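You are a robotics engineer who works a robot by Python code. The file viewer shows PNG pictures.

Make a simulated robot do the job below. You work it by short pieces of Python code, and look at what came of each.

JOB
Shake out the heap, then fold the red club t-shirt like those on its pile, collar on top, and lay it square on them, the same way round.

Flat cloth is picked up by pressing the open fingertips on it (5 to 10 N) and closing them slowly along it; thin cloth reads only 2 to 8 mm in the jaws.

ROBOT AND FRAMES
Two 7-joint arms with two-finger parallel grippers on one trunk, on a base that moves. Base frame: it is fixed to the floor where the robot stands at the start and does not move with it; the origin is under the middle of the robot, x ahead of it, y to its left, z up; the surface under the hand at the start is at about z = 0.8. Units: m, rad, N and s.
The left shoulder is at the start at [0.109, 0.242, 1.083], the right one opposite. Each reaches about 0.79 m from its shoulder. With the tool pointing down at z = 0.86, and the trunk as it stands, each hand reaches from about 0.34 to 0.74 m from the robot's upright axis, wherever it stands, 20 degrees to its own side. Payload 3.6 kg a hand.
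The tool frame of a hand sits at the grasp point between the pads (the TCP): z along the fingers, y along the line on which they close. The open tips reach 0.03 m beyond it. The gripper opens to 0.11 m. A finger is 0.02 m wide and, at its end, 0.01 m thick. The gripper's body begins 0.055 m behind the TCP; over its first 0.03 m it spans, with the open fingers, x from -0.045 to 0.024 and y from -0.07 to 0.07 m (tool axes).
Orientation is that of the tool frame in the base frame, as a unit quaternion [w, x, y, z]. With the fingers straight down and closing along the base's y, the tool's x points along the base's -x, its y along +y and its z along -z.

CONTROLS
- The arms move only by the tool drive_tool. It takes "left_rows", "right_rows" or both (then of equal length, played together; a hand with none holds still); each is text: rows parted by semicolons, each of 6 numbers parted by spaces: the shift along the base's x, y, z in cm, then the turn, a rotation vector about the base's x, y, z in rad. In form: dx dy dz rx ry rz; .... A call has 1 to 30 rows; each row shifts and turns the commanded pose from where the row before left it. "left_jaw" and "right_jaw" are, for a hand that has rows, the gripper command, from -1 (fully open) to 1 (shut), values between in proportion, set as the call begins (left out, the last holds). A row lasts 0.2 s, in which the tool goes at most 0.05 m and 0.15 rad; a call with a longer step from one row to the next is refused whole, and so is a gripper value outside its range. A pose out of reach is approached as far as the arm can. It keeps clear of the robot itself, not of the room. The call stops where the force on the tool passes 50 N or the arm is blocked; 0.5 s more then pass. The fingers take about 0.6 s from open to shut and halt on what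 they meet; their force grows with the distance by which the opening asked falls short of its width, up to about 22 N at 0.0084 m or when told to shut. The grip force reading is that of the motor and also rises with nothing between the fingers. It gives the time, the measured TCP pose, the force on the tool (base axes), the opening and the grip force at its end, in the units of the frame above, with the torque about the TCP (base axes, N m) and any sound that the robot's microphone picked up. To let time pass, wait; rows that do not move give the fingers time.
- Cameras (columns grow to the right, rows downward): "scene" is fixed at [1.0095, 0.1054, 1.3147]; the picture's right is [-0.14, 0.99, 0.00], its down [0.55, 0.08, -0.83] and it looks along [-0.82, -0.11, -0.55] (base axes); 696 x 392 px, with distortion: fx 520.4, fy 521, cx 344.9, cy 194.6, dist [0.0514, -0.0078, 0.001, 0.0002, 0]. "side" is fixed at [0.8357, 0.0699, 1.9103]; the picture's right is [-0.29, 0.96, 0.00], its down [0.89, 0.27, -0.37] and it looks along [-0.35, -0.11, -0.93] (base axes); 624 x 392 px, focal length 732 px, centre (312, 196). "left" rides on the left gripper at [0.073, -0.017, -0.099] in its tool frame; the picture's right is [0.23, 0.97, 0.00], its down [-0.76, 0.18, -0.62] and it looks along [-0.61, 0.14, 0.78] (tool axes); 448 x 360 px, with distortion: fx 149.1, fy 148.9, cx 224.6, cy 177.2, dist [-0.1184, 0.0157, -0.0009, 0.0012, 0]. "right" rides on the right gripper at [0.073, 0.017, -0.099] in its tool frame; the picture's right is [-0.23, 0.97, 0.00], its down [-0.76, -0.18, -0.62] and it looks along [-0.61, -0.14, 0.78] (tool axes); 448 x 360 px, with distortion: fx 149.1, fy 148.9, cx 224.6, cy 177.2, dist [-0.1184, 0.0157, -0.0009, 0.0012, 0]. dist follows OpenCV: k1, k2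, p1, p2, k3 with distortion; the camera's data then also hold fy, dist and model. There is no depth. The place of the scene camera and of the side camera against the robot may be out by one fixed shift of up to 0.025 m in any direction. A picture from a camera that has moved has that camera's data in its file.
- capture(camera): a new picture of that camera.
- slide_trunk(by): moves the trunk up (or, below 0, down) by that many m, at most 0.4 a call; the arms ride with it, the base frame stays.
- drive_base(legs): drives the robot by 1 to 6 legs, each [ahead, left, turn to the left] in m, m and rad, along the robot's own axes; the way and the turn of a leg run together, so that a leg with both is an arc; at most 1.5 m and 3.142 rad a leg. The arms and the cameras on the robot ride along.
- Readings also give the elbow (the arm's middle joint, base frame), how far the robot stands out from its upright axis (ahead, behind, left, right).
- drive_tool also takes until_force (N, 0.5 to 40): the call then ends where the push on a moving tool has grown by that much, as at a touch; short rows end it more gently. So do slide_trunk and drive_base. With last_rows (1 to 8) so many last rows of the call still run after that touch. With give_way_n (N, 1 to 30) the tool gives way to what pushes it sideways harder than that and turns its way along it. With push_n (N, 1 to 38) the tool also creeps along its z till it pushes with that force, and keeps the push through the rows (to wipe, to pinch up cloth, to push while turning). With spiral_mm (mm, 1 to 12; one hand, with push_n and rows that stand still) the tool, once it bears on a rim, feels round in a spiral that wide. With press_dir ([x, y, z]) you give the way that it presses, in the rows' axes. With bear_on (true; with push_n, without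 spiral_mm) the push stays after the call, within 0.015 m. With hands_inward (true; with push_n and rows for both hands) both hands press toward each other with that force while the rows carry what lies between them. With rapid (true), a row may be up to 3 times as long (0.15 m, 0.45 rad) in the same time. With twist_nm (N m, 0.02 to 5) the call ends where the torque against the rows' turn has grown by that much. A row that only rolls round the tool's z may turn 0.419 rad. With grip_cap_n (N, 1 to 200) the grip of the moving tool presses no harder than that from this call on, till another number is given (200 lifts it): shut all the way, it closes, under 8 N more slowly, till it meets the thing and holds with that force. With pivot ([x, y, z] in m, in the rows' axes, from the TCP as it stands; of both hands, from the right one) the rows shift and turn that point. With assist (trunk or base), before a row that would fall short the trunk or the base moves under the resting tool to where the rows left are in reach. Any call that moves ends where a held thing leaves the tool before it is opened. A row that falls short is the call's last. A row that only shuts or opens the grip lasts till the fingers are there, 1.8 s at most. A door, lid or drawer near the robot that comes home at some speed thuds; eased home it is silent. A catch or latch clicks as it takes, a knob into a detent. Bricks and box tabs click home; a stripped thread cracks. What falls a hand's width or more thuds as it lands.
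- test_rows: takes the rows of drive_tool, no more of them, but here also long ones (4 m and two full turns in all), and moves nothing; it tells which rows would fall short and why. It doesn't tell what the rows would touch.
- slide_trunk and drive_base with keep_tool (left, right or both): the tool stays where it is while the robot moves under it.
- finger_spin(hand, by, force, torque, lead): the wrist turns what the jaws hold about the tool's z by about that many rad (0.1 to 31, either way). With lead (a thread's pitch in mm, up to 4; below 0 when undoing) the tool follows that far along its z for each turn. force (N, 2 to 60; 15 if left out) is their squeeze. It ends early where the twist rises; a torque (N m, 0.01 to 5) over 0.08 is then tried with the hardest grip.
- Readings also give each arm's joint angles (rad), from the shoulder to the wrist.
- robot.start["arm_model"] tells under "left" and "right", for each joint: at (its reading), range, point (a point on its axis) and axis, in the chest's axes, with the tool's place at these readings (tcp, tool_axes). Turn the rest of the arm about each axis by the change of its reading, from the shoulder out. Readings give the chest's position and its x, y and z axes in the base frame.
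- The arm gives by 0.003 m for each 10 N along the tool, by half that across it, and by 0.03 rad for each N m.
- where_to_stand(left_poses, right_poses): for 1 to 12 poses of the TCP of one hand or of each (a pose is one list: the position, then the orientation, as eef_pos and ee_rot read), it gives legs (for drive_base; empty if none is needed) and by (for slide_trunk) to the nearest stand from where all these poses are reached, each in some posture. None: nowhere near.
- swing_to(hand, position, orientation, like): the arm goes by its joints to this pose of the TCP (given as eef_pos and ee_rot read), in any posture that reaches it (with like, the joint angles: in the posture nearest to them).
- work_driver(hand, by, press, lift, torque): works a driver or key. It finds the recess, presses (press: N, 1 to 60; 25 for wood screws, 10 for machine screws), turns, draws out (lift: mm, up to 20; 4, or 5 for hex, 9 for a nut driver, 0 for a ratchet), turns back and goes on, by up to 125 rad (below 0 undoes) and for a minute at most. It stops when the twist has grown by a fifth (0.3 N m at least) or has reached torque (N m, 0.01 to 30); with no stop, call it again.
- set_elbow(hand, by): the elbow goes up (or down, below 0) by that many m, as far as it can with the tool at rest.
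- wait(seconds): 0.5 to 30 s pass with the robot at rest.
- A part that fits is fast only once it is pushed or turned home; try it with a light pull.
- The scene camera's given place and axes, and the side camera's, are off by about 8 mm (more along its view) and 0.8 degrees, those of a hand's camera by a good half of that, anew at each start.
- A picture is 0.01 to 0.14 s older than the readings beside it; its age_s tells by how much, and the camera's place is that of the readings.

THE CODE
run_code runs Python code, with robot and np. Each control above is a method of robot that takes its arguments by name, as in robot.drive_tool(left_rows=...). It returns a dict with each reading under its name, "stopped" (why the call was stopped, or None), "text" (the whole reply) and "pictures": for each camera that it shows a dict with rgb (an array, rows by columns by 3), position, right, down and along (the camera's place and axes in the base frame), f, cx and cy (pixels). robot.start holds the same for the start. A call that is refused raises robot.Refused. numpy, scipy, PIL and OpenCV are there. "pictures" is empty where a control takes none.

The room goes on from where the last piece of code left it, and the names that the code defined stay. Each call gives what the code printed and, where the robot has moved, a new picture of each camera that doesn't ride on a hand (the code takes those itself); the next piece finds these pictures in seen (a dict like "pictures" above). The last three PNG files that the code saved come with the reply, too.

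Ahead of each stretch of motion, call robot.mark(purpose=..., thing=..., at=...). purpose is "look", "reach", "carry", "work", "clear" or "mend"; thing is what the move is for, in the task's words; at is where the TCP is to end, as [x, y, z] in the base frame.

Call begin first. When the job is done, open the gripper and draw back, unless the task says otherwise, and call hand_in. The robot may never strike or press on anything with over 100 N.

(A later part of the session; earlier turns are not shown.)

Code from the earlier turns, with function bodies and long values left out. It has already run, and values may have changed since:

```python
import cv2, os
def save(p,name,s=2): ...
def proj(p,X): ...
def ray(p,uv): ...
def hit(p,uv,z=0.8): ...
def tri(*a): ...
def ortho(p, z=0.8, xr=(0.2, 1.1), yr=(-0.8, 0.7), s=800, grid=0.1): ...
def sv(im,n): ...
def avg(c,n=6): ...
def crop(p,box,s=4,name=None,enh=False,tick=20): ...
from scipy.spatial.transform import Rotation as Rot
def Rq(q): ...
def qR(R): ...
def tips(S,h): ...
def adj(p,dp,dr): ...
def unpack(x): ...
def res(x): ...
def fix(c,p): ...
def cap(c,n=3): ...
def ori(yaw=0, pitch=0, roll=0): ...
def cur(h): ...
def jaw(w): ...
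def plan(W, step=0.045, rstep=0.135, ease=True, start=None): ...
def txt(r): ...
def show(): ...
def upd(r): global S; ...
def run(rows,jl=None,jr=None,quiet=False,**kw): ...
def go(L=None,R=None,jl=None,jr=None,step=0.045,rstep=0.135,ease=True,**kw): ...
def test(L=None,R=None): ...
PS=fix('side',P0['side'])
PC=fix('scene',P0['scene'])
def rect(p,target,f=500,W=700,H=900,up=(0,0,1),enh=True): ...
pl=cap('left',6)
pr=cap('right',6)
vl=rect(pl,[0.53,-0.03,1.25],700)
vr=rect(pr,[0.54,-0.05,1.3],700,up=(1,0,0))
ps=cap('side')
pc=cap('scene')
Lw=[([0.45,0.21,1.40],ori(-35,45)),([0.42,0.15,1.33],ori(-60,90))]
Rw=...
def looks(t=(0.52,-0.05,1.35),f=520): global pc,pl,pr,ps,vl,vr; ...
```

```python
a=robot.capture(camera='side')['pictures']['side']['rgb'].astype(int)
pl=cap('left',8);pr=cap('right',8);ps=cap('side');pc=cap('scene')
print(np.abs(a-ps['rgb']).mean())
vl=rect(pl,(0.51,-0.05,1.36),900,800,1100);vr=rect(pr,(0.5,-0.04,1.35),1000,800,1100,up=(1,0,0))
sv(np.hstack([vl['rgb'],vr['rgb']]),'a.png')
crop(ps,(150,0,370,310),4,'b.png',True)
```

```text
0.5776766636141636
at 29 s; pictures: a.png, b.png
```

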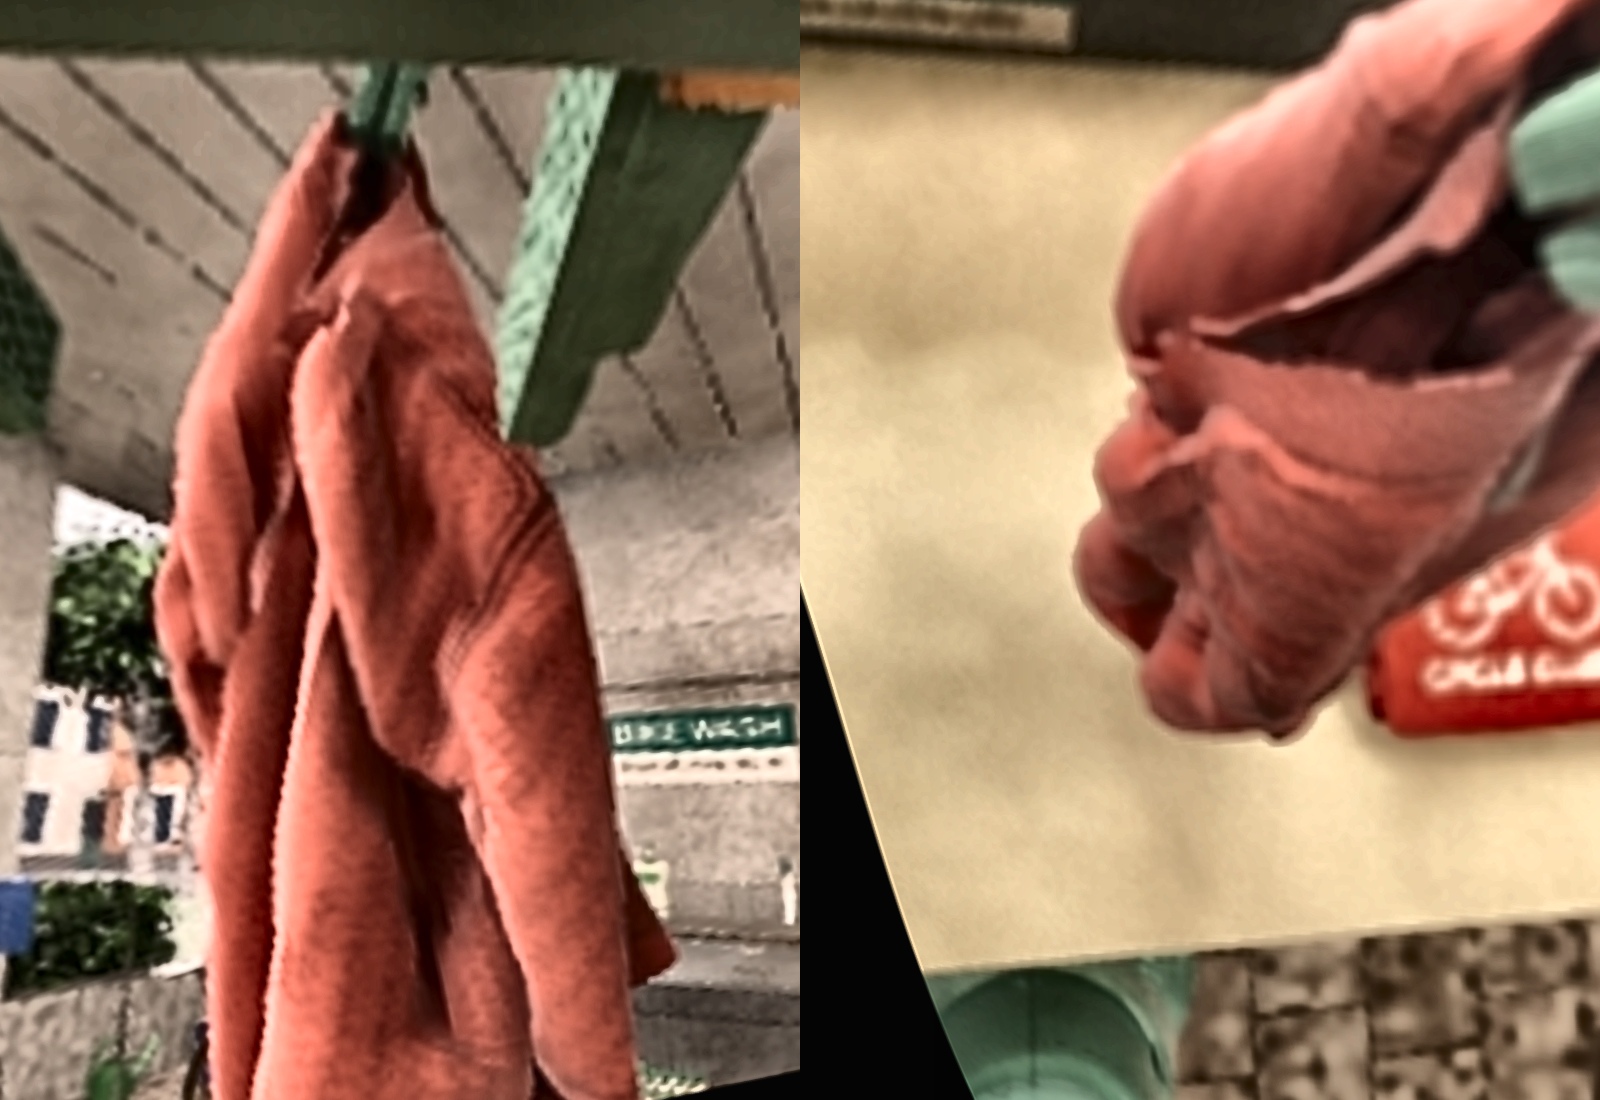

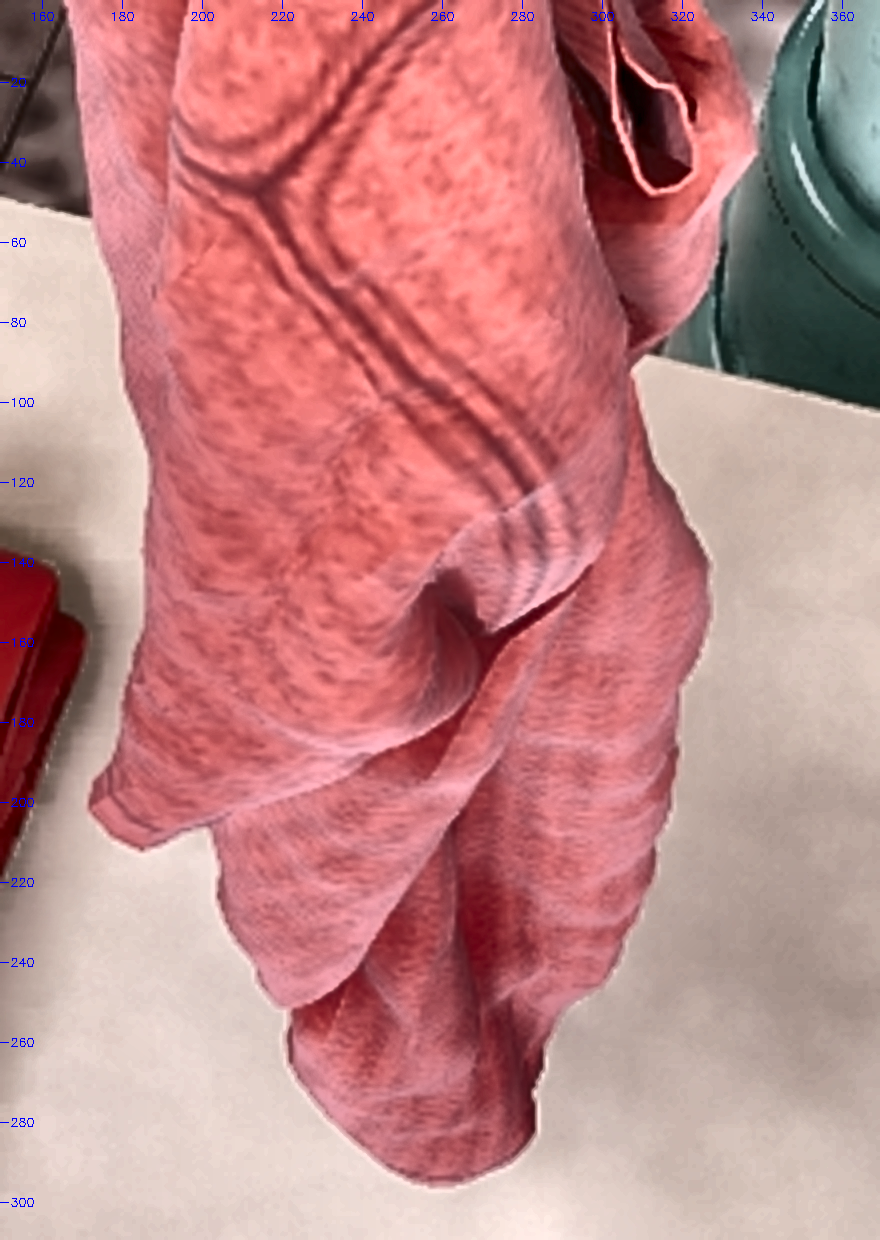

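```python
def epi(pa,uv,pb,zs):
    for z in zs:
        X=hit(pa,uv,z);print('  z',z,X.round(3),proj(pb,X).round(0))
print('tip');epi(vl,(510,450),vr,[1.36,1.38,1.40,1.42,1.44,1.46])
print('neck pt');epi(vl,(435,228),vr,[1.48,1.50,1.52,1.54])
print('V',tri((vl,(315,285)),(vr,(365,335))), tri((vl,(315,285)),(ps,(313,48))),tri((vr,(365,335)),(ps,(313,48))))
print('bump',tri((vl,(347,295)),(vr,(415,410))))
print('armhole');epi(vl,(450,660),vr,[1.30,1.32,1.34,1.36])
vr2=rect(pr,(0.46,-0.07,1.42),1500,900,900,up=(1,0,0));vl2=rect(pl,(0.47,-0.07,1.41),1500,800,900)
sv(np.hstack([vl2['rgb'],vr2['rgb']]),'a.png')
print(pr['position'],pl['position'])
```

```text
tip
  z 1.36 [0.439 0.015 1.36 ] [236. 732.]
  z 1.38 [ 0.456 -0.028  1.38 ] [375. 680.]
  z 1.4 [ 0.473 -0.07   1.4  ] [526. 625.]
  z 1.42 [ 0.49  -0.112  1.42 ] [687. 565.]
  z 1.44 [ 0.506 -0.155  1.44 ] [862. 500.]
  z 1.46 [ 0.523 -0.197  1.46 ] [1052.  429.]
neck pt
  z 1.48 [ 0.485 -0.032  1.48 ] [459. 556.]
  z 1.5 [ 0.496 -0.056  1.5  ] [595. 489.]
  z 1.52 [ 0.508 -0.079  1.52 ] [753. 412.]
  z 1.54 [ 0.52  -0.103  1.54 ] [938. 322.]
V (array([ 0.53430859, -0.01660533,  1.4634638 ]), [0.004677461468418026, 0.004677461468417906]) (array([ 0.54065647, -0.02026822,  1.45898043]), [0.010035777828398013, 0.01003577782839808]) (array([ 0.54417178, -0.01801736,  1.445688  ]), [0.002199215705592841, 0.0021992157055928355])
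bump (array([ 0.52116982, -0.02655899,  1.45918451]), [0.0005930159399988356, 0.0005930159399988744])
armhole
  z 1.3 [0.45  0.032 1.3  ] [191. 692.]
  z 1.32 [ 0.497 -0.065  1.32 ] [452. 567.]
  z 1.34 [ 0.544 -0.161  1.34 ] [711. 442.]
  z 1.36 [ 0.591 -0.258  1.36 ] [971. 318.]
[0.46287599 0.01403624 1.68901588] [0.35505004 0.22810855 1.25936063]
at 29 s; pictures: a.png
```

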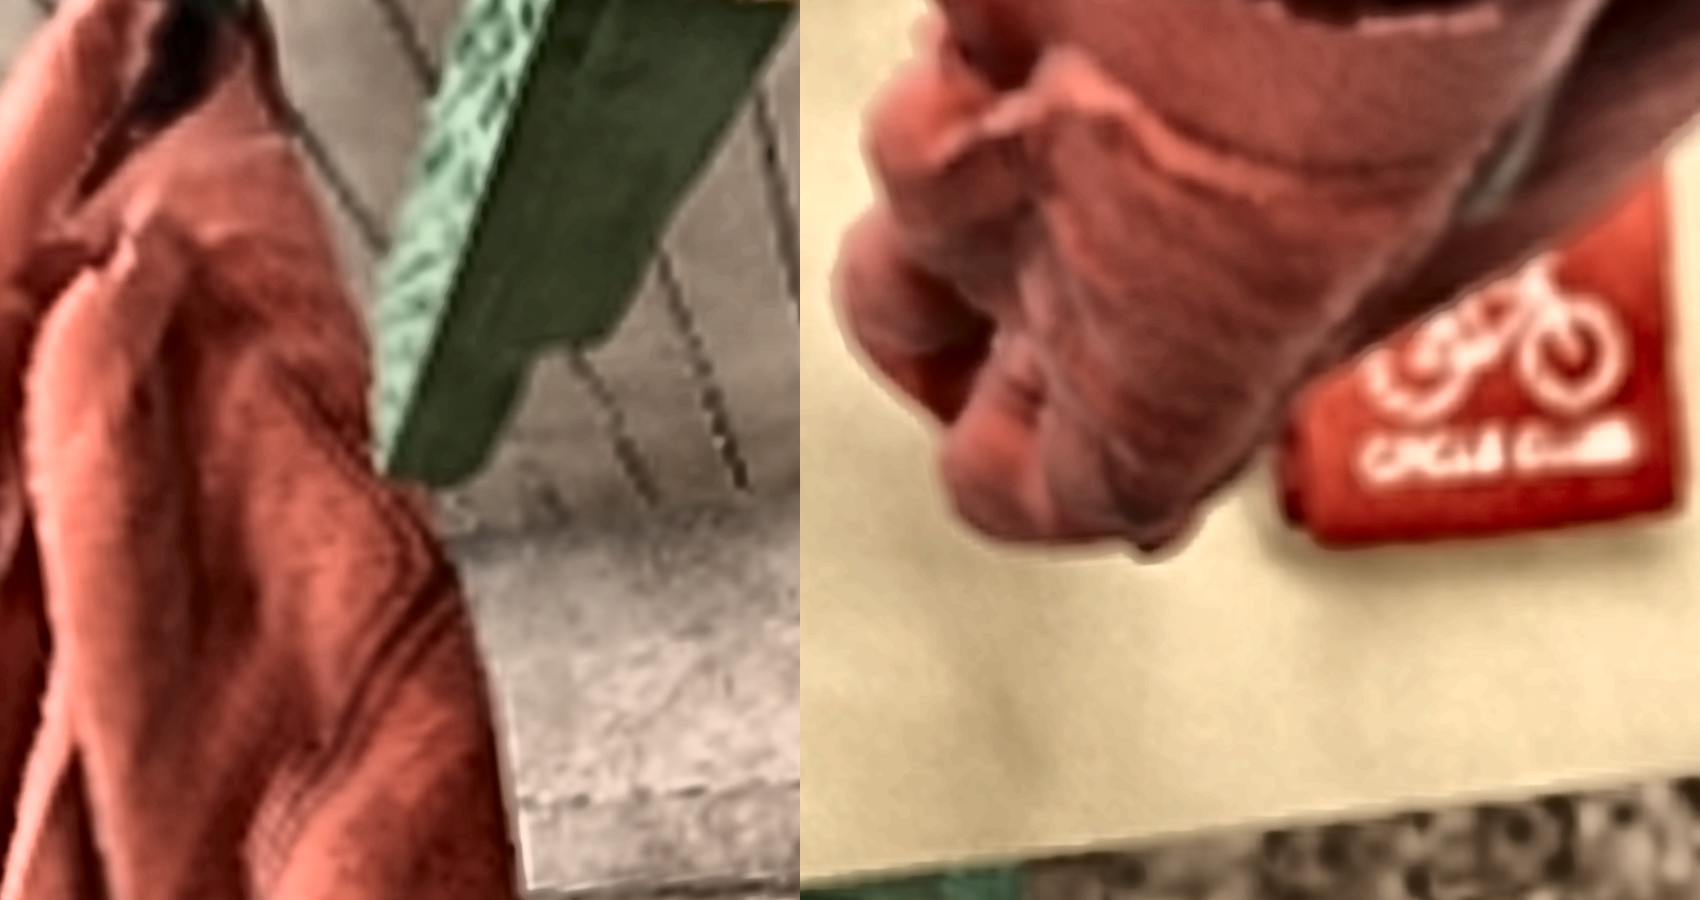

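```python
T20=Rot.from_euler('y',-20,degrees=True)
Lw=[([0.42,0.13,1.37],None),([0.43,0.11,1.405],ori(-58,90))]
Rw=[(None,T20*ori(-100)),([0.52,-0.06,1.6],T20*ori(-140))]
test(L=Lw,R=Rw)
robot.mark(purpose='reach',thing='red club t-shirt, free shoulder',at=[0.43,0.11,1.405])
go(L=Lw,R=Rw,rstep=0.12)
import time
def settle(n=6):
    a=None
    for i in range(n):
        b=cv2.GaussianBlur(robot.capture(camera='scene')['pictures']['scene']['rgb'],(5,5),0).astype(int)
        if a is not None:
            d=(np.abs(a-b).max(-1)>25).sum();print('moving px',d)
            if d<60:break
        a=b;time.sleep(0.4)
settle()
pl=cap('left',6);pr=cap('right',6);ps=cap('side');pc=cap('scene')
vl=rect(pl,(0.51,-0.03,1.38),700,800,1000);vr=rect(pr,(0.5,-0.03,1.38),1000,800,1000,up=(1,0,0))
sv(np.hstack([vl['rgb'],vr['rgb']]),'a.png')
```

```text
every row is in reach
left [0.43  0.11  1.406] F [-0.9 -1.1 -0.2] w 0.0701 g 0.0 j [ 1.49  1.14 -1.7   2.25  1.99  0.2  -0.66]
right [ 0.52 -0.06  1.6 ] F [-0.1  0.  -0.9] w 0.003 g 4.9 j [ 2.33  0.1  -1.85  0.94 -1.77  1.99 -0.56]
t 32.5 stopped None chest [0.0042, 0.0002, 1.4676]
moving px 9357
moving px 2427
moving px 4799
moving px 0
at 35 s; pictures: scene, side, a.png
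```

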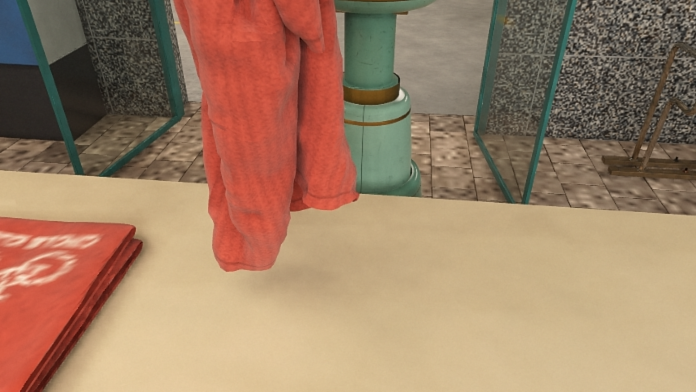

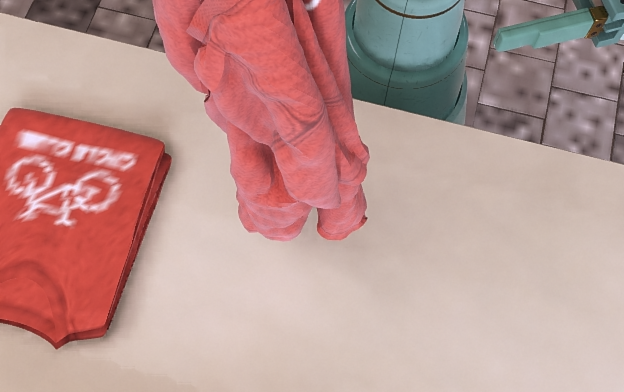

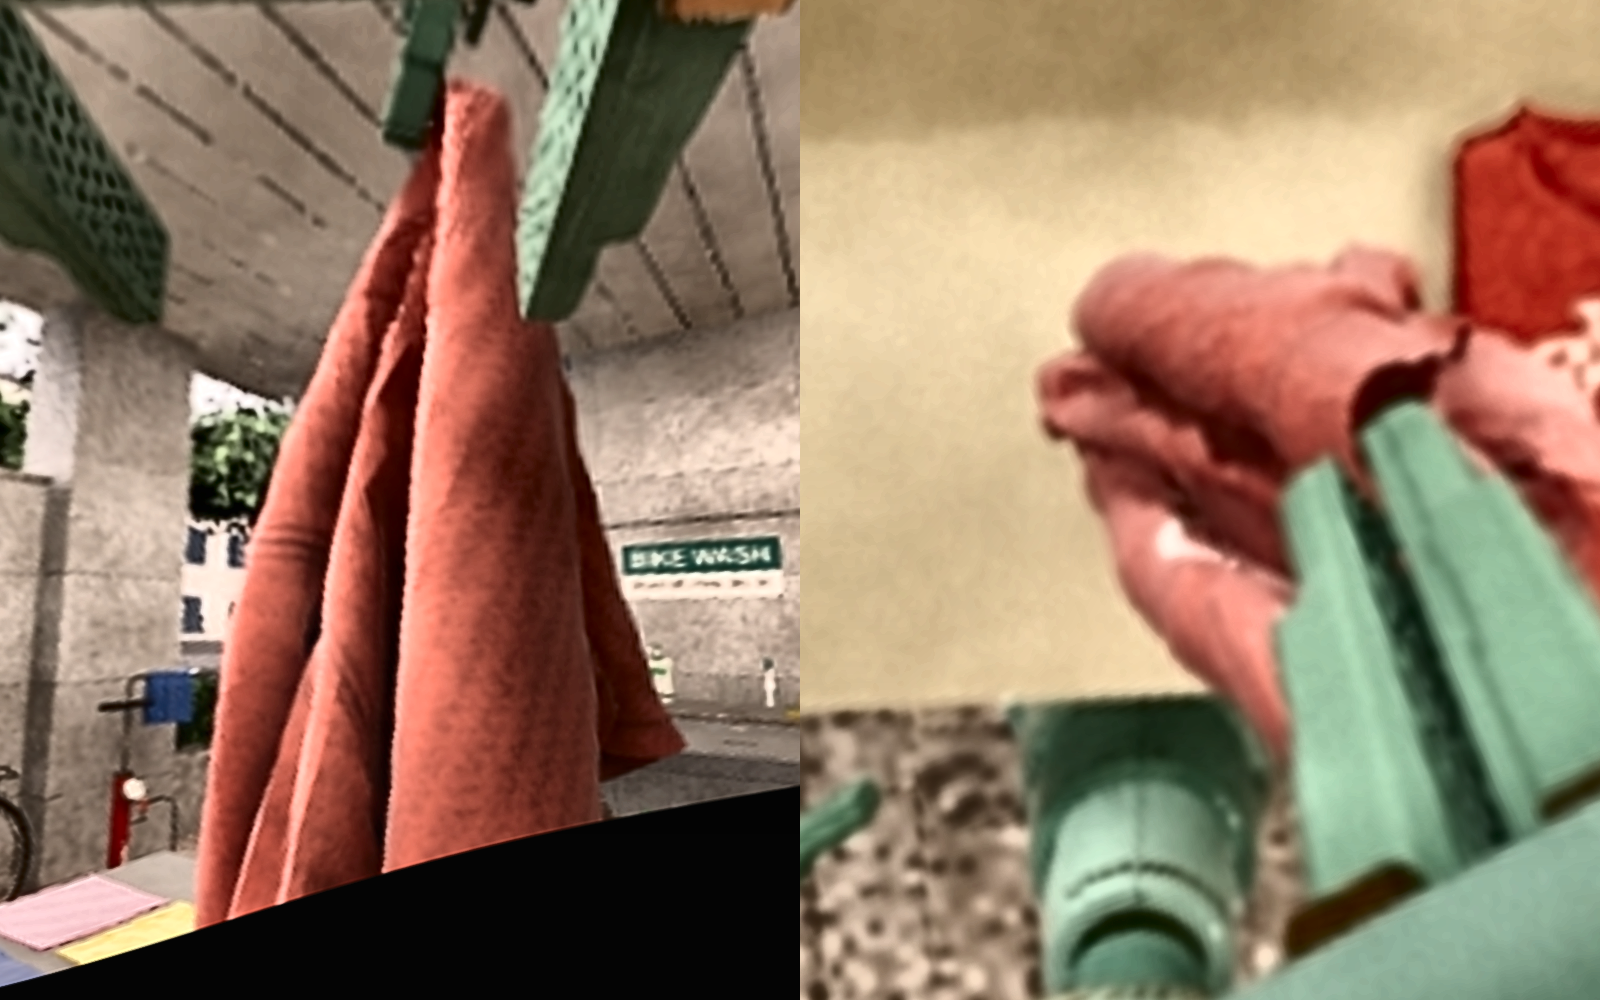

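```python
settle(3)
pl=cap('left',6);pr=cap('right',6);ps=cap('side');pc=cap('scene')
vl=rect(pl,(0.56,-0.02,1.40),1000,800,1000);vr=rect(pr,(0.54,-0.02,1.38),1300,800,1000,up=(1,0,0))
sv(np.hstack([vl['rgb'],vr['rgb']]),'a.png')
crop(ps,(150,0,390,250),4,'b.png',True)
print(pr['position'],pl['position'])
```

```text
moving px 0
[ 0.55041796 -0.02421795  1.71965002] [0.36271261 0.18599841 1.33386147]
at 35 s; pictures: a.png, b.png
```

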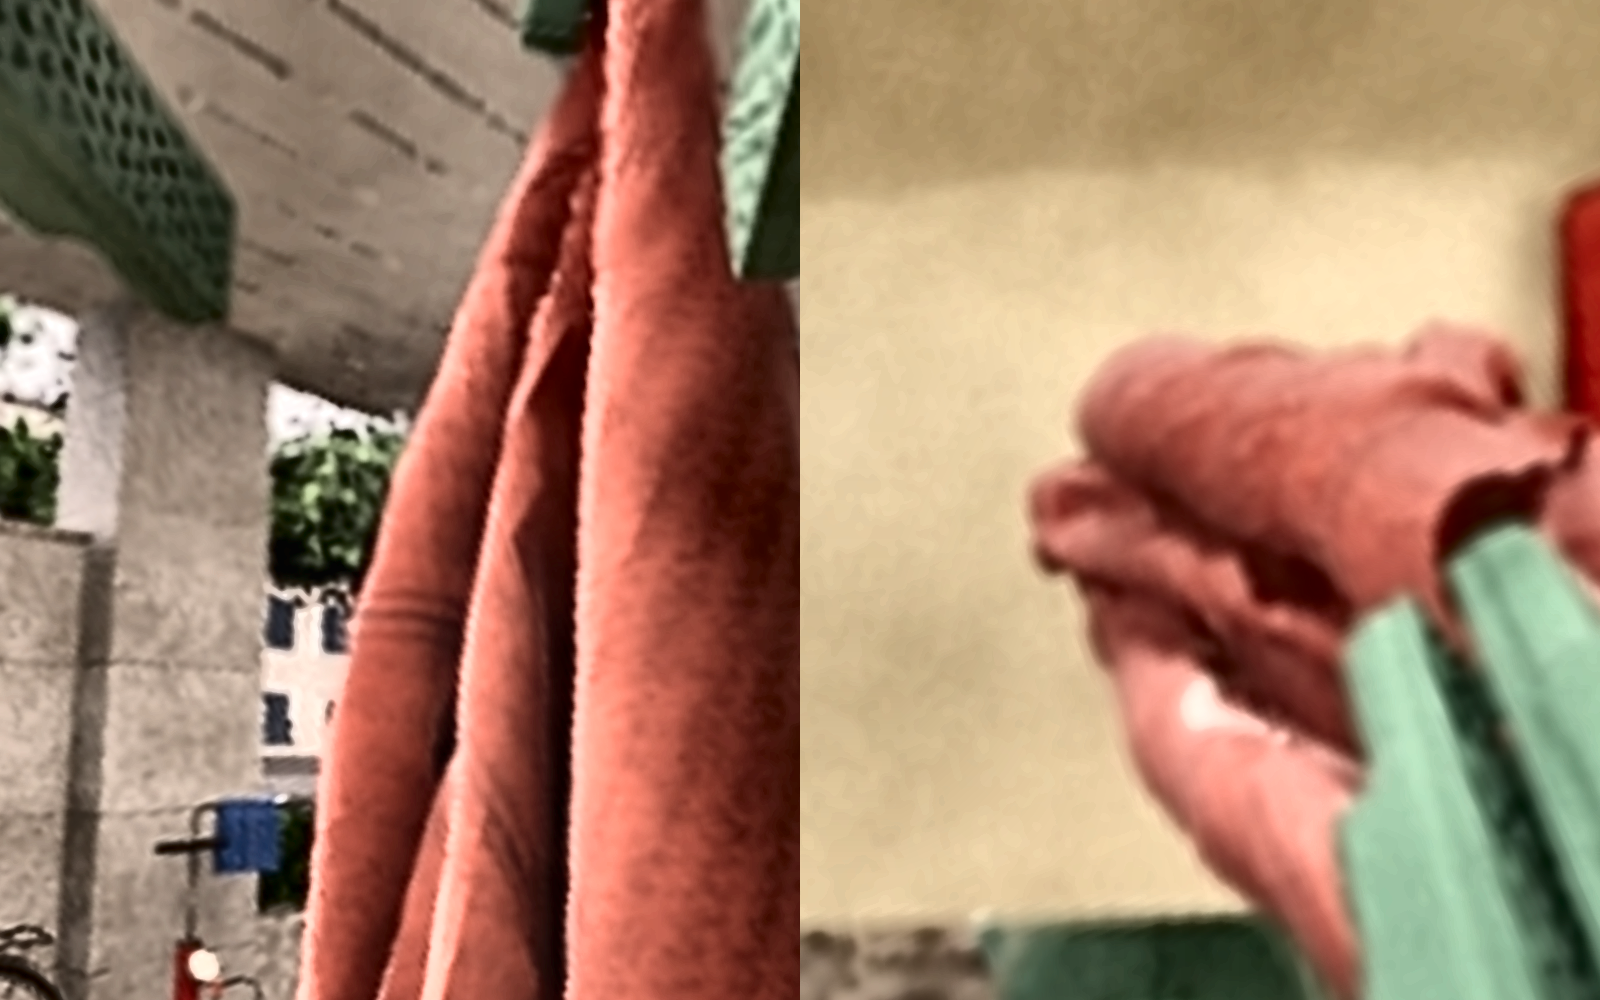

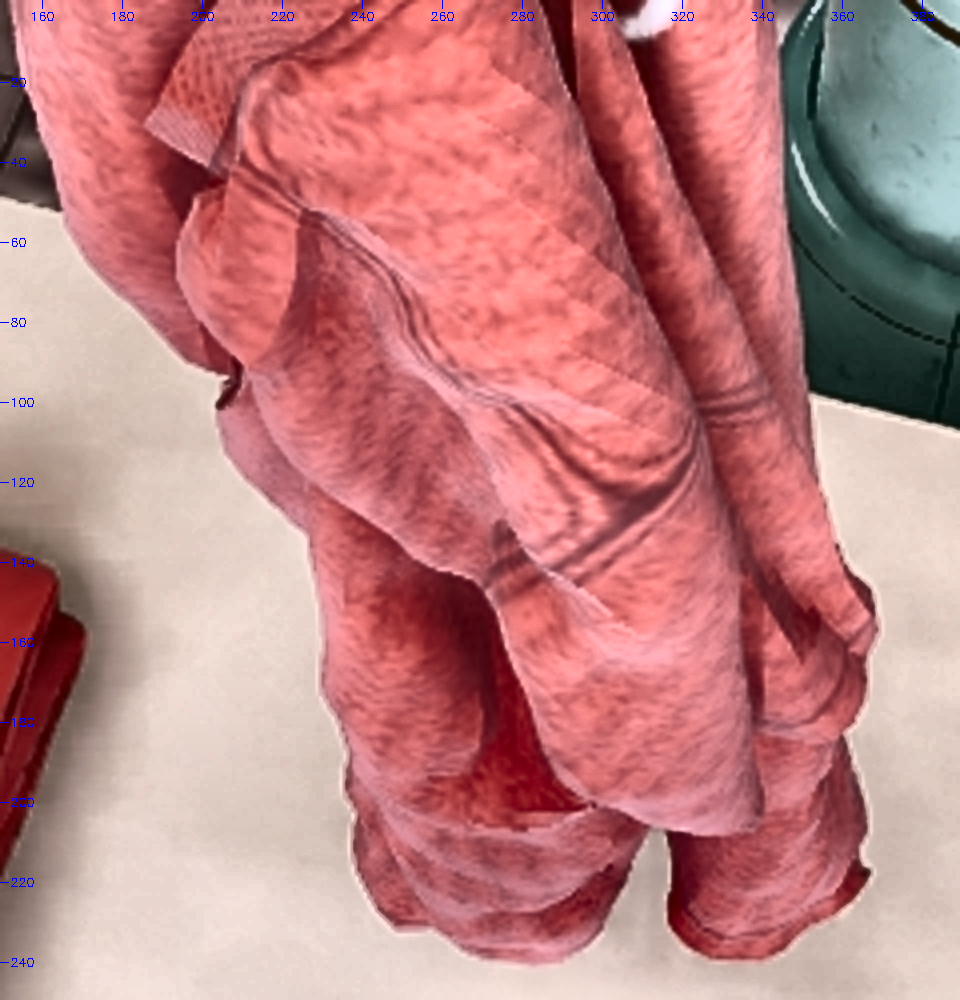

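```python
print(tri((ps,(324,106)),(vl,(360,612))))
for z in (1.34,1.36,1.38,1.40): print(z,'junction',hit(ps,(303,124),z).round(3),proj(vr,hit(ps,(303,124),z)).round(),proj(vl,hit(ps,(303,124),z)).round())
# cross-section rays at several heights
import matplotlib; matplotlib.use('Agg'); import matplotlib.pyplot as plt
fig,ax=plt.subplots(1,2,figsize=(14,7))
edges={'vl_outer':(vl,[(540,120),(500,220),(460,310),(400,460),(352,612),(325,740),(303,950)]),
'vl_valley':(vl,[(575,200),(530,320),(500,440),(470,610),(455,740),(410,870)]),
'vl_front':(vl,[(600,100),(592,300),(580,550),(570,900)]),
'side_edge':(ps,[(284,0),(296,35),(310,72),(324,106),(332,140),(336,180),(339,205)]),
'side_seam':(ps,[(212,42),(228,54),(247,68),(260,92),(278,102),(303,124)]),
'side_lobe2':(ps,[(303,0),(316,40),(330,72),(342,100),(352,128)]),
'vr_near':(vr,[(560,610),(480,550),(380,510),(300,455),(278,410),(300,365),(350,338),(450,345),(560,350)]),
'vr_l2':(vr,[(550,750),(430,680),(340,610),(260,550),(235,490),(280,460)])}
for a,z in zip(ax,(1.37,1.40)):
    for n,(p,uvs) in edges.items():
        uvs=np.array(uvs,float);u=np.array([np.interp(np.linspace(0,len(uvs)-1,80),np.arange(len(uvs)),uvs[:,k]) for k in (0,1)]).T
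        X=np.array([hit(p,q,z) for q in u]);a.plot(X[:,1],X[:,0],label=n)
    a.set_xlim(0.08,-0.12);a.set_ylim(0.44,0.64);a.set_aspect(1);a.grid();a.set_title(str(z));a.legend()
plt.tight_layout();plt.savefig('a.png')
```

```text
(array([ 0.55196273, -0.00566139,  1.36851737]), [0.007388188940547265, 0.007388188940547153])
1.34 junction [ 0.552 -0.026  1.34 ] [424. 456.] [438. 709.]
1.36 junction [ 0.561 -0.023  1.36 ] [413. 420.] [405. 638.]
1.38 junction [ 0.571 -0.02   1.38 ] [400. 381.] [373. 572.]
1.4 junction [ 0.581 -0.017  1.4  ] [386. 337.] [344. 509.]
Traceback (most recent call last):
  File "code21", line 5, in <module>
    import matplotlib; matplotlib.use('Agg'); import matplotlib.pyplot as plt
    ^^^^^^^^^^^^^^^^^
ModuleNotFoundError: No module named 'matplotlib'
at 35 s; pictures: none, as the robot has not moved
```

```python
edges={'vl_outer':(vl,[(540,120),(500,220),(460,310),(400,460),(352,612),(325,740),(303,950)]),
'vl_valley':(vl,[(575,200),(530,320),(500,440),(470,610),(455,740),(410,870)]),
'vl_front':(vl,[(600,100),(592,300),(580,550),(570,900)]),
'side_edge':(ps,[(284,0),(296,35),(310,72),(324,106),(332,140),(336,180),(339,205)]),
'side_seam':(ps,[(212,42),(228,54),(247,68),(260,92),(278,102),(303,124)]),
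'side_lobe2':(ps,[(303,0),(316,40),(330,72),(342,100),(352,128)]),
'vr_near':(vr,[(560,610),(480,550),(380,510),(300,455),(278,410),(300,365),(350,338),(450,345),(560,350)]),
'vr_l2':(vr,[(550,750),(430,680),(340,610),(260,550),(235,490),(280,460)])}
def sections(edges,zs,xr,yr,s=3000):
    cols=[(255,0,0),(0,160,0),(0,0,255),(200,120,0),(160,0,160),(0,160,160),(0,0,0),(120,120,120),(255,120,200)]
    out=[]
    for z in zs:
        im=np.full((int((xr[1]-xr[0])*s),int((yr[1]-yr[0])*s),3),255,np.uint8)
        for x in np.arange(xr[0],xr[1],0.02):
            r=int((xr[1]-x)*s);cv2.line(im,(0,r),(2000,r),(220,220,220));cv2.putText(im,'%.2f'%x,(0,r-2),0,0.4,(0,0,0))
        for y in np.arange(yr[0],yr[1],0.02):
            c=int((yr[1]-y)*s);cv2.line(im,(c,0),(c,2000),(220,220,220));cv2.putText(im,'%.2f'%y,(c-15,12),0,0.4,(0,0,0))
        for i,(n,(p,uvs)) in enumerate(edges.items()):
            uvs=np.array(uvs,float);u=np.array([np.interp(np.linspace(0,len(uvs)-1,80),np.arange(len(uvs)),uvs[:,k]) for k in (0,1)]).T
            X=np.array([hit(p,q,z) for q in u]);ok=(np.abs(X[:,0]-0.5)<1)&(np.abs(X[:,1])<1)&((X-p['position'])@p['along']>0)
            q=np.c_[(yr[1]-X[ok,1])*s,(xr[1]-X[ok,0])*s].astype(np.int32)
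            cv2.polylines(im,[q],False,cols[i],2);cv2.putText(im,n,(45,50+15*i),0,0.45,cols[i])
        cv2.putText(im,'z=%.2f'%z,(45,30),0,0.5,(0,0,0));out.append(im)
    sv(np.hstack(out),'a.png')
sections(edges,(1.37,1.39,1.41),(0.44,0.64),(-0.10,0.06))
```

```text
at 35 s; pictures: a.png
```

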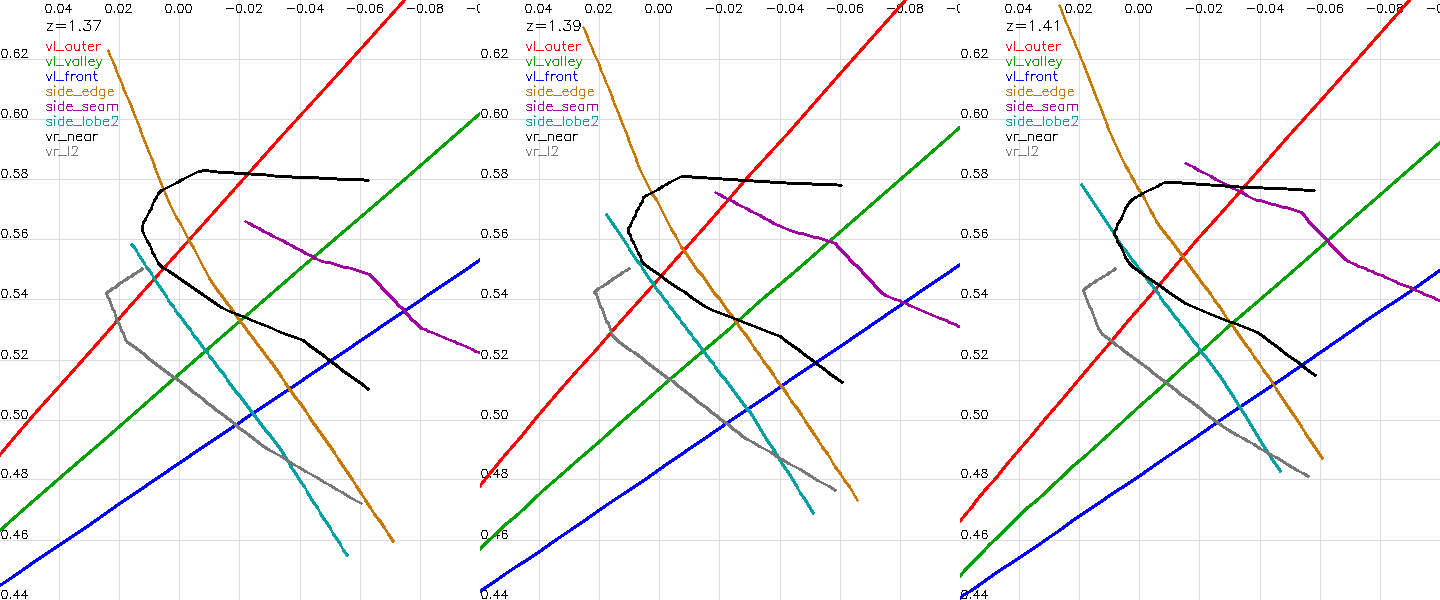

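```python
dR=np.array([-0.07,0.02,0]);tip=np.array([0.556,-0.008,1.382])+dR
yaw=-110;dirv=np.array([np.cos(np.radians(yaw)),np.sin(np.radians(yaw)),0])
pre=tip-dirv*0.075
Lw=[([0.47,0.115,1.39],ori(-85,90)),(pre,ori(yaw,90))]
Rw=[(cur('right')[0]+dR*0.5,None),(cur('right')[0]+dR,None)]
r=test(L=Lw+[(tip,None)],R=Rw+[(None,None)])
if 'every row' in r['text']:
    robot.mark(purpose='reach',thing='red club t-shirt, free shoulder',at=list(tip))
    go(L=Lw,R=Rw,jl=jaw(0.05),rstep=0.12)
    settle(8)
    pl=cap('left',6);pr=cap('right',6);ps=cap('side');pc=cap('scene')
    vl=rect(pl,tip,600,800,1000);vr=rect(pr,tip,1000,800,1000,up=(1,0,0))
    sv(np.hstack([vl['rgb'],vr['rgb']]),'a.png')
```

```text
every row is in reach
left [0.512 0.083 1.382] F [ 0.4 -0.4 -0.1] w 0.0499 g 0.0 j [ 1.02  0.26 -0.46  0.96  2.86 -2.08 -0.58]
right [ 0.45 -0.04  1.6 ] F [-0.1 -0.1 -1.4] w 0.003 g 4.3 j [ 2.41  0.2  -1.76  1.27 -1.75  1.99 -0.3 ]
t 37.3 stopped None chest [0.0039, 0.0006, 1.4679]
moving px 2787
moving px 2016
moving px 0
at 39 s; pictures: scene, side, a.png
```

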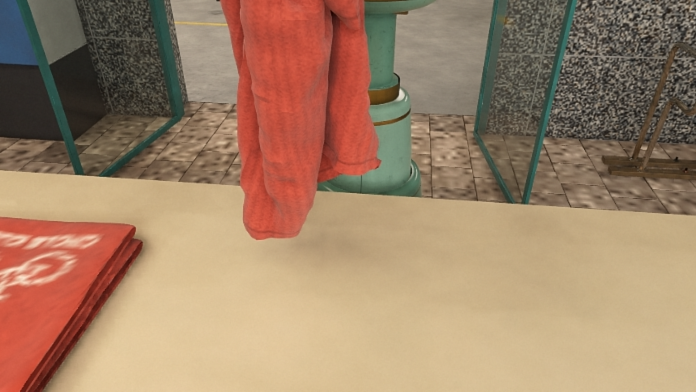

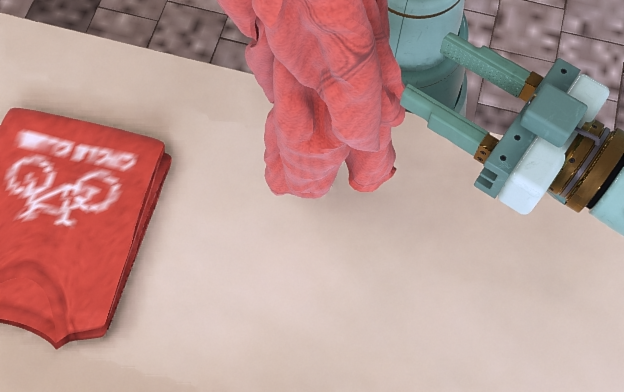

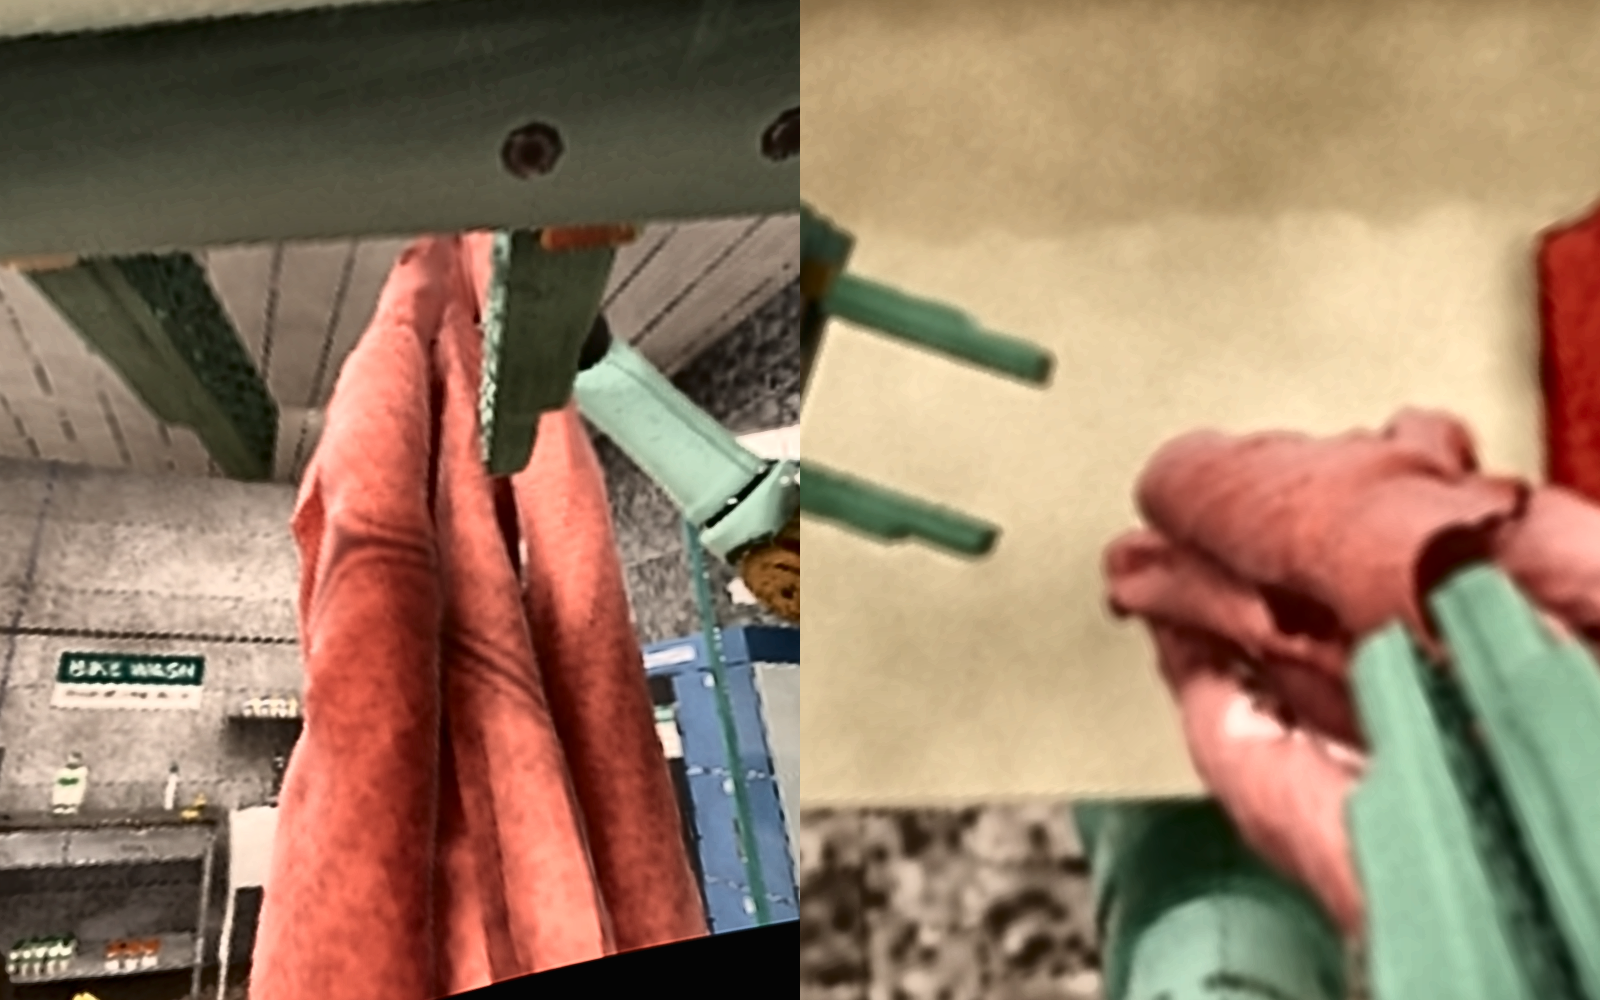

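```python
crop(ps,(220,0,480,200),4,'b.png',True)
for z in (1.35,1.36,1.37,1.38):
    X=hit(vl,(345,545),z);print(z,X.round(3),proj(ps,X).round(),proj(vr,X).round())
print(tri((ps,(327,58)),(vl,(345,545))))
```

```text
1.35 [0.511 0.06  1.35 ] [418. 103.] [276. 436.]
1.36 [0.506 0.029 1.36 ] [384.  82.] [355. 446.]
1.37 [ 5.01e-01 -1.00e-03  1.37e+00] [350.  62.] [440. 458.]
1.38 [ 0.496 -0.032  1.38 ] [316.  41.] [530. 470.]
(array([ 0.50145832, -0.01917588,  1.3738034 ]), [0.0036447720161408236, 0.0036447720161409715])
at 39 s; pictures: b.png
```

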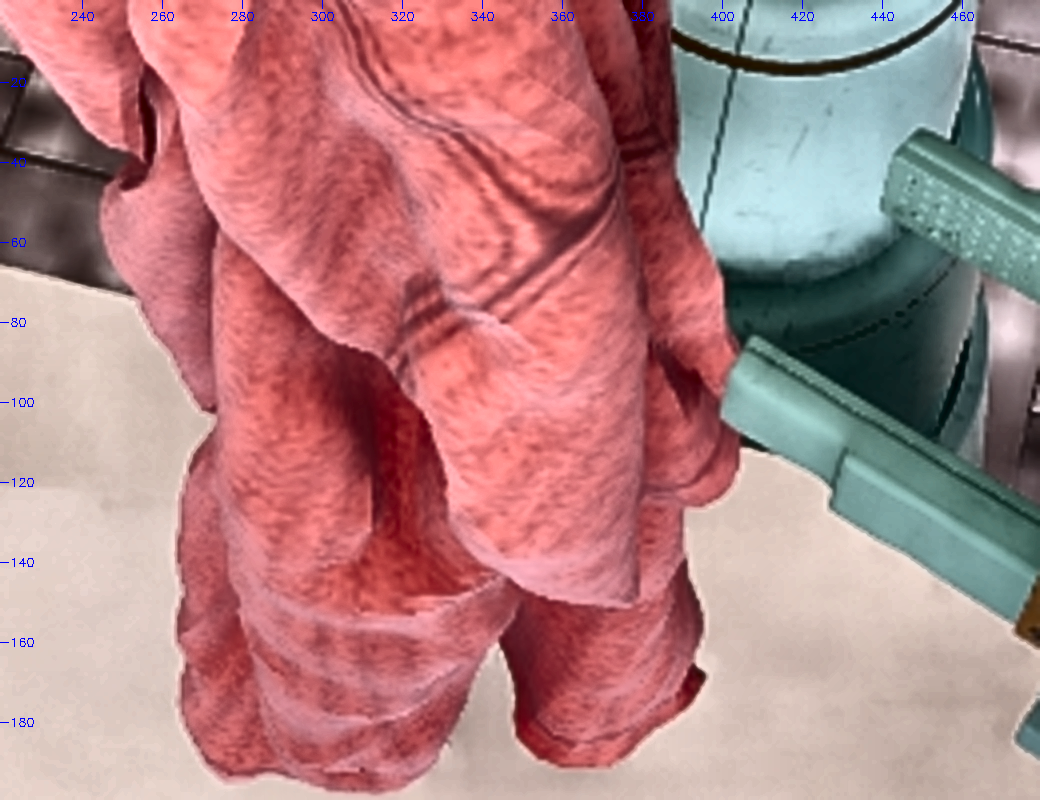

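```python
robot.mark(purpose='reach',thing='red club t-shirt, free shoulder',at=[0.489,0.010,1.382])
go(L=[([0.489,0.010,1.382],None)],jl=jaw(0.054),step=0.025)
pr=cap('right',3);vr=rect(pr,tip,1000,800,800,up=(1,0,0));pl=cap('left',3);vl=rect(pl,tip,450,800,800)
sv(np.hstack([vl['rgb'],vr['rgb']]),'a.png')
```

```text
left [0.488 0.009 1.381] F [ 0.2 -0.1 -0.3] w 0.0541 g 0.0 j [ 0.92  0.12 -0.41  1.13  2.62 -1.92 -0.56]
right [ 0.45  -0.041  1.6  ] F [-0.4 -0.1 -1.1] w 0.003 g 4.5 j [ 2.41  0.2  -1.76  1.27 -1.75  1.99 -0.31]
t 40.3 stopped None chest [0.0042, -0.0002, 1.4672]
at 41 s; pictures: scene, side, a.png
```

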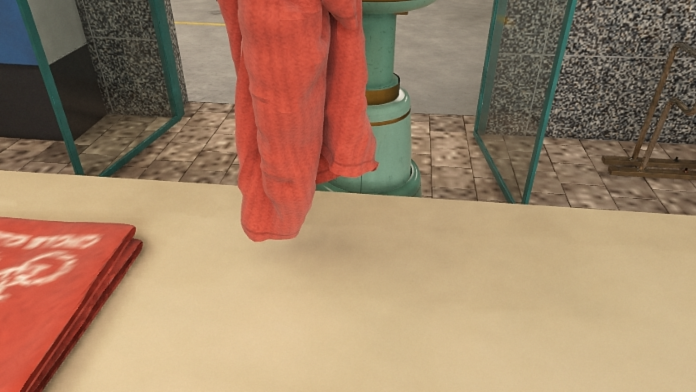

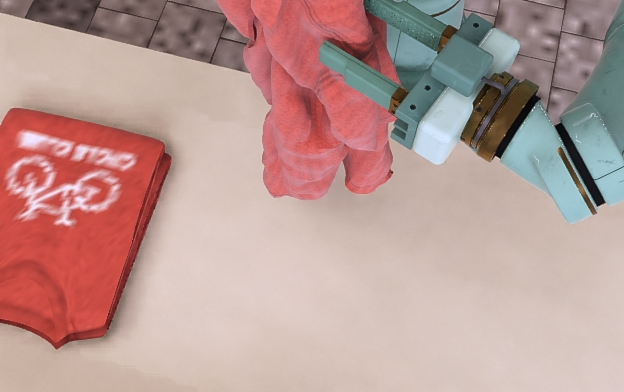

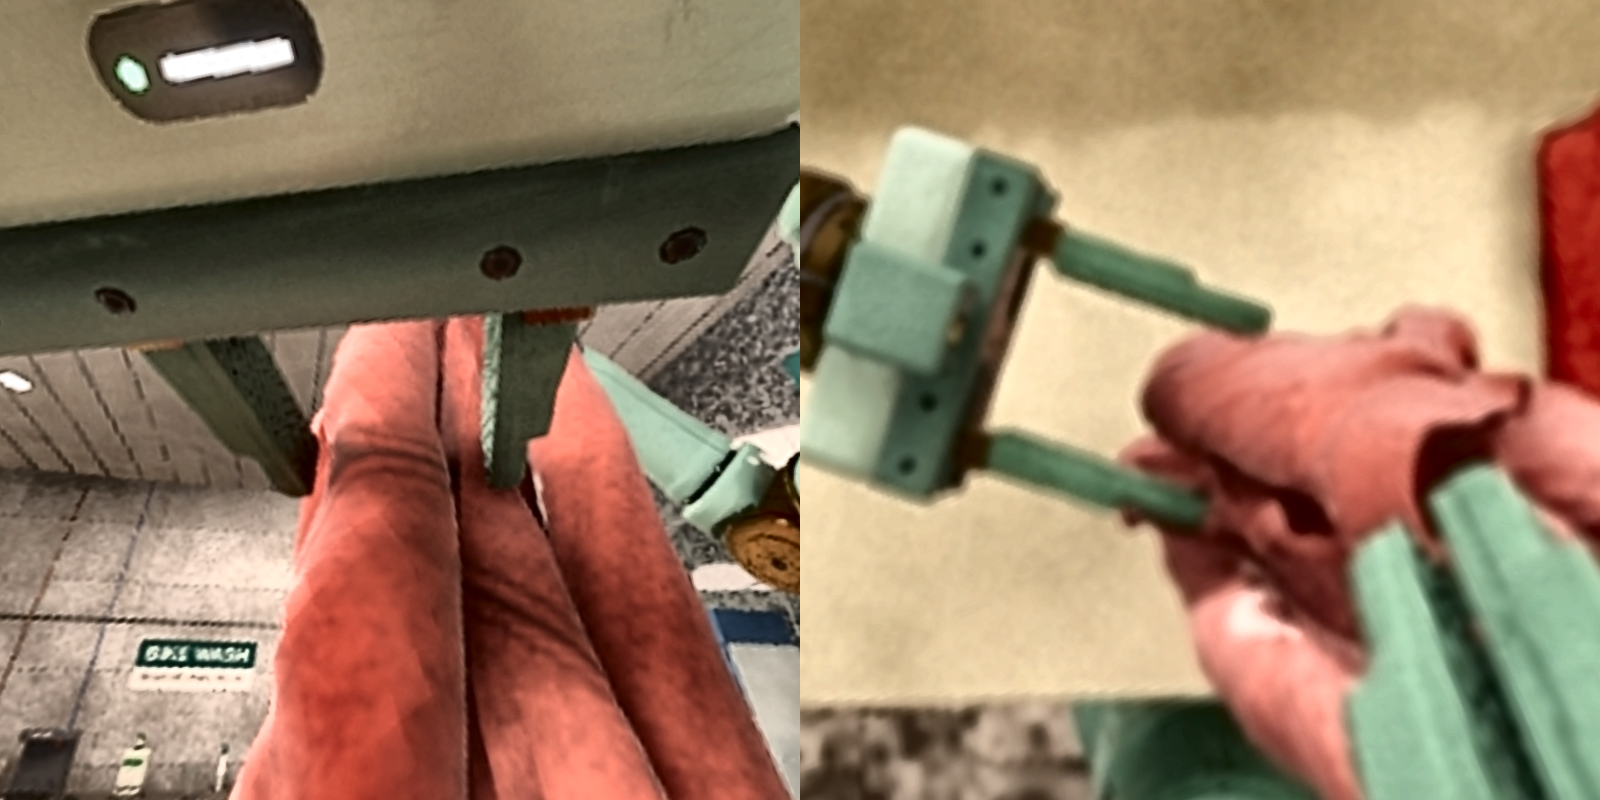

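```python
run({'left':np.array([[0.15,0,0,0,0,0],[0.1,0,0,0,0,0],[0,0,0,0,0,0],[0,0,0,0,0,0]])},jl=1)
pr=cap('right',3);vr=rect(pr,tip,1000,800,800,up=(1,0,0));pl=cap('left',3);vl=rect(pl,tip,450,800,800)
sv(np.hstack([vl['rgb'],vr['rgb']]),'a.png')
```

```text
left [0.491 0.01  1.381] F [ 0.4 -0.3 -0.1] w 0.0034 g 2.2 j [ 0.93  0.12 -0.41  1.11  2.62 -1.93 -0.57]
right [ 0.45 -0.04  1.6 ] F [-0.2  0.1 -1.5] w 0.003 g 4.4 j [ 2.41  0.2  -1.76  1.27 -1.75  1.99 -0.31]
t 42.3 stopped None chest [0.0042, 0.0001, 1.4672]
at 44 s; pictures: scene, side, a.png
```

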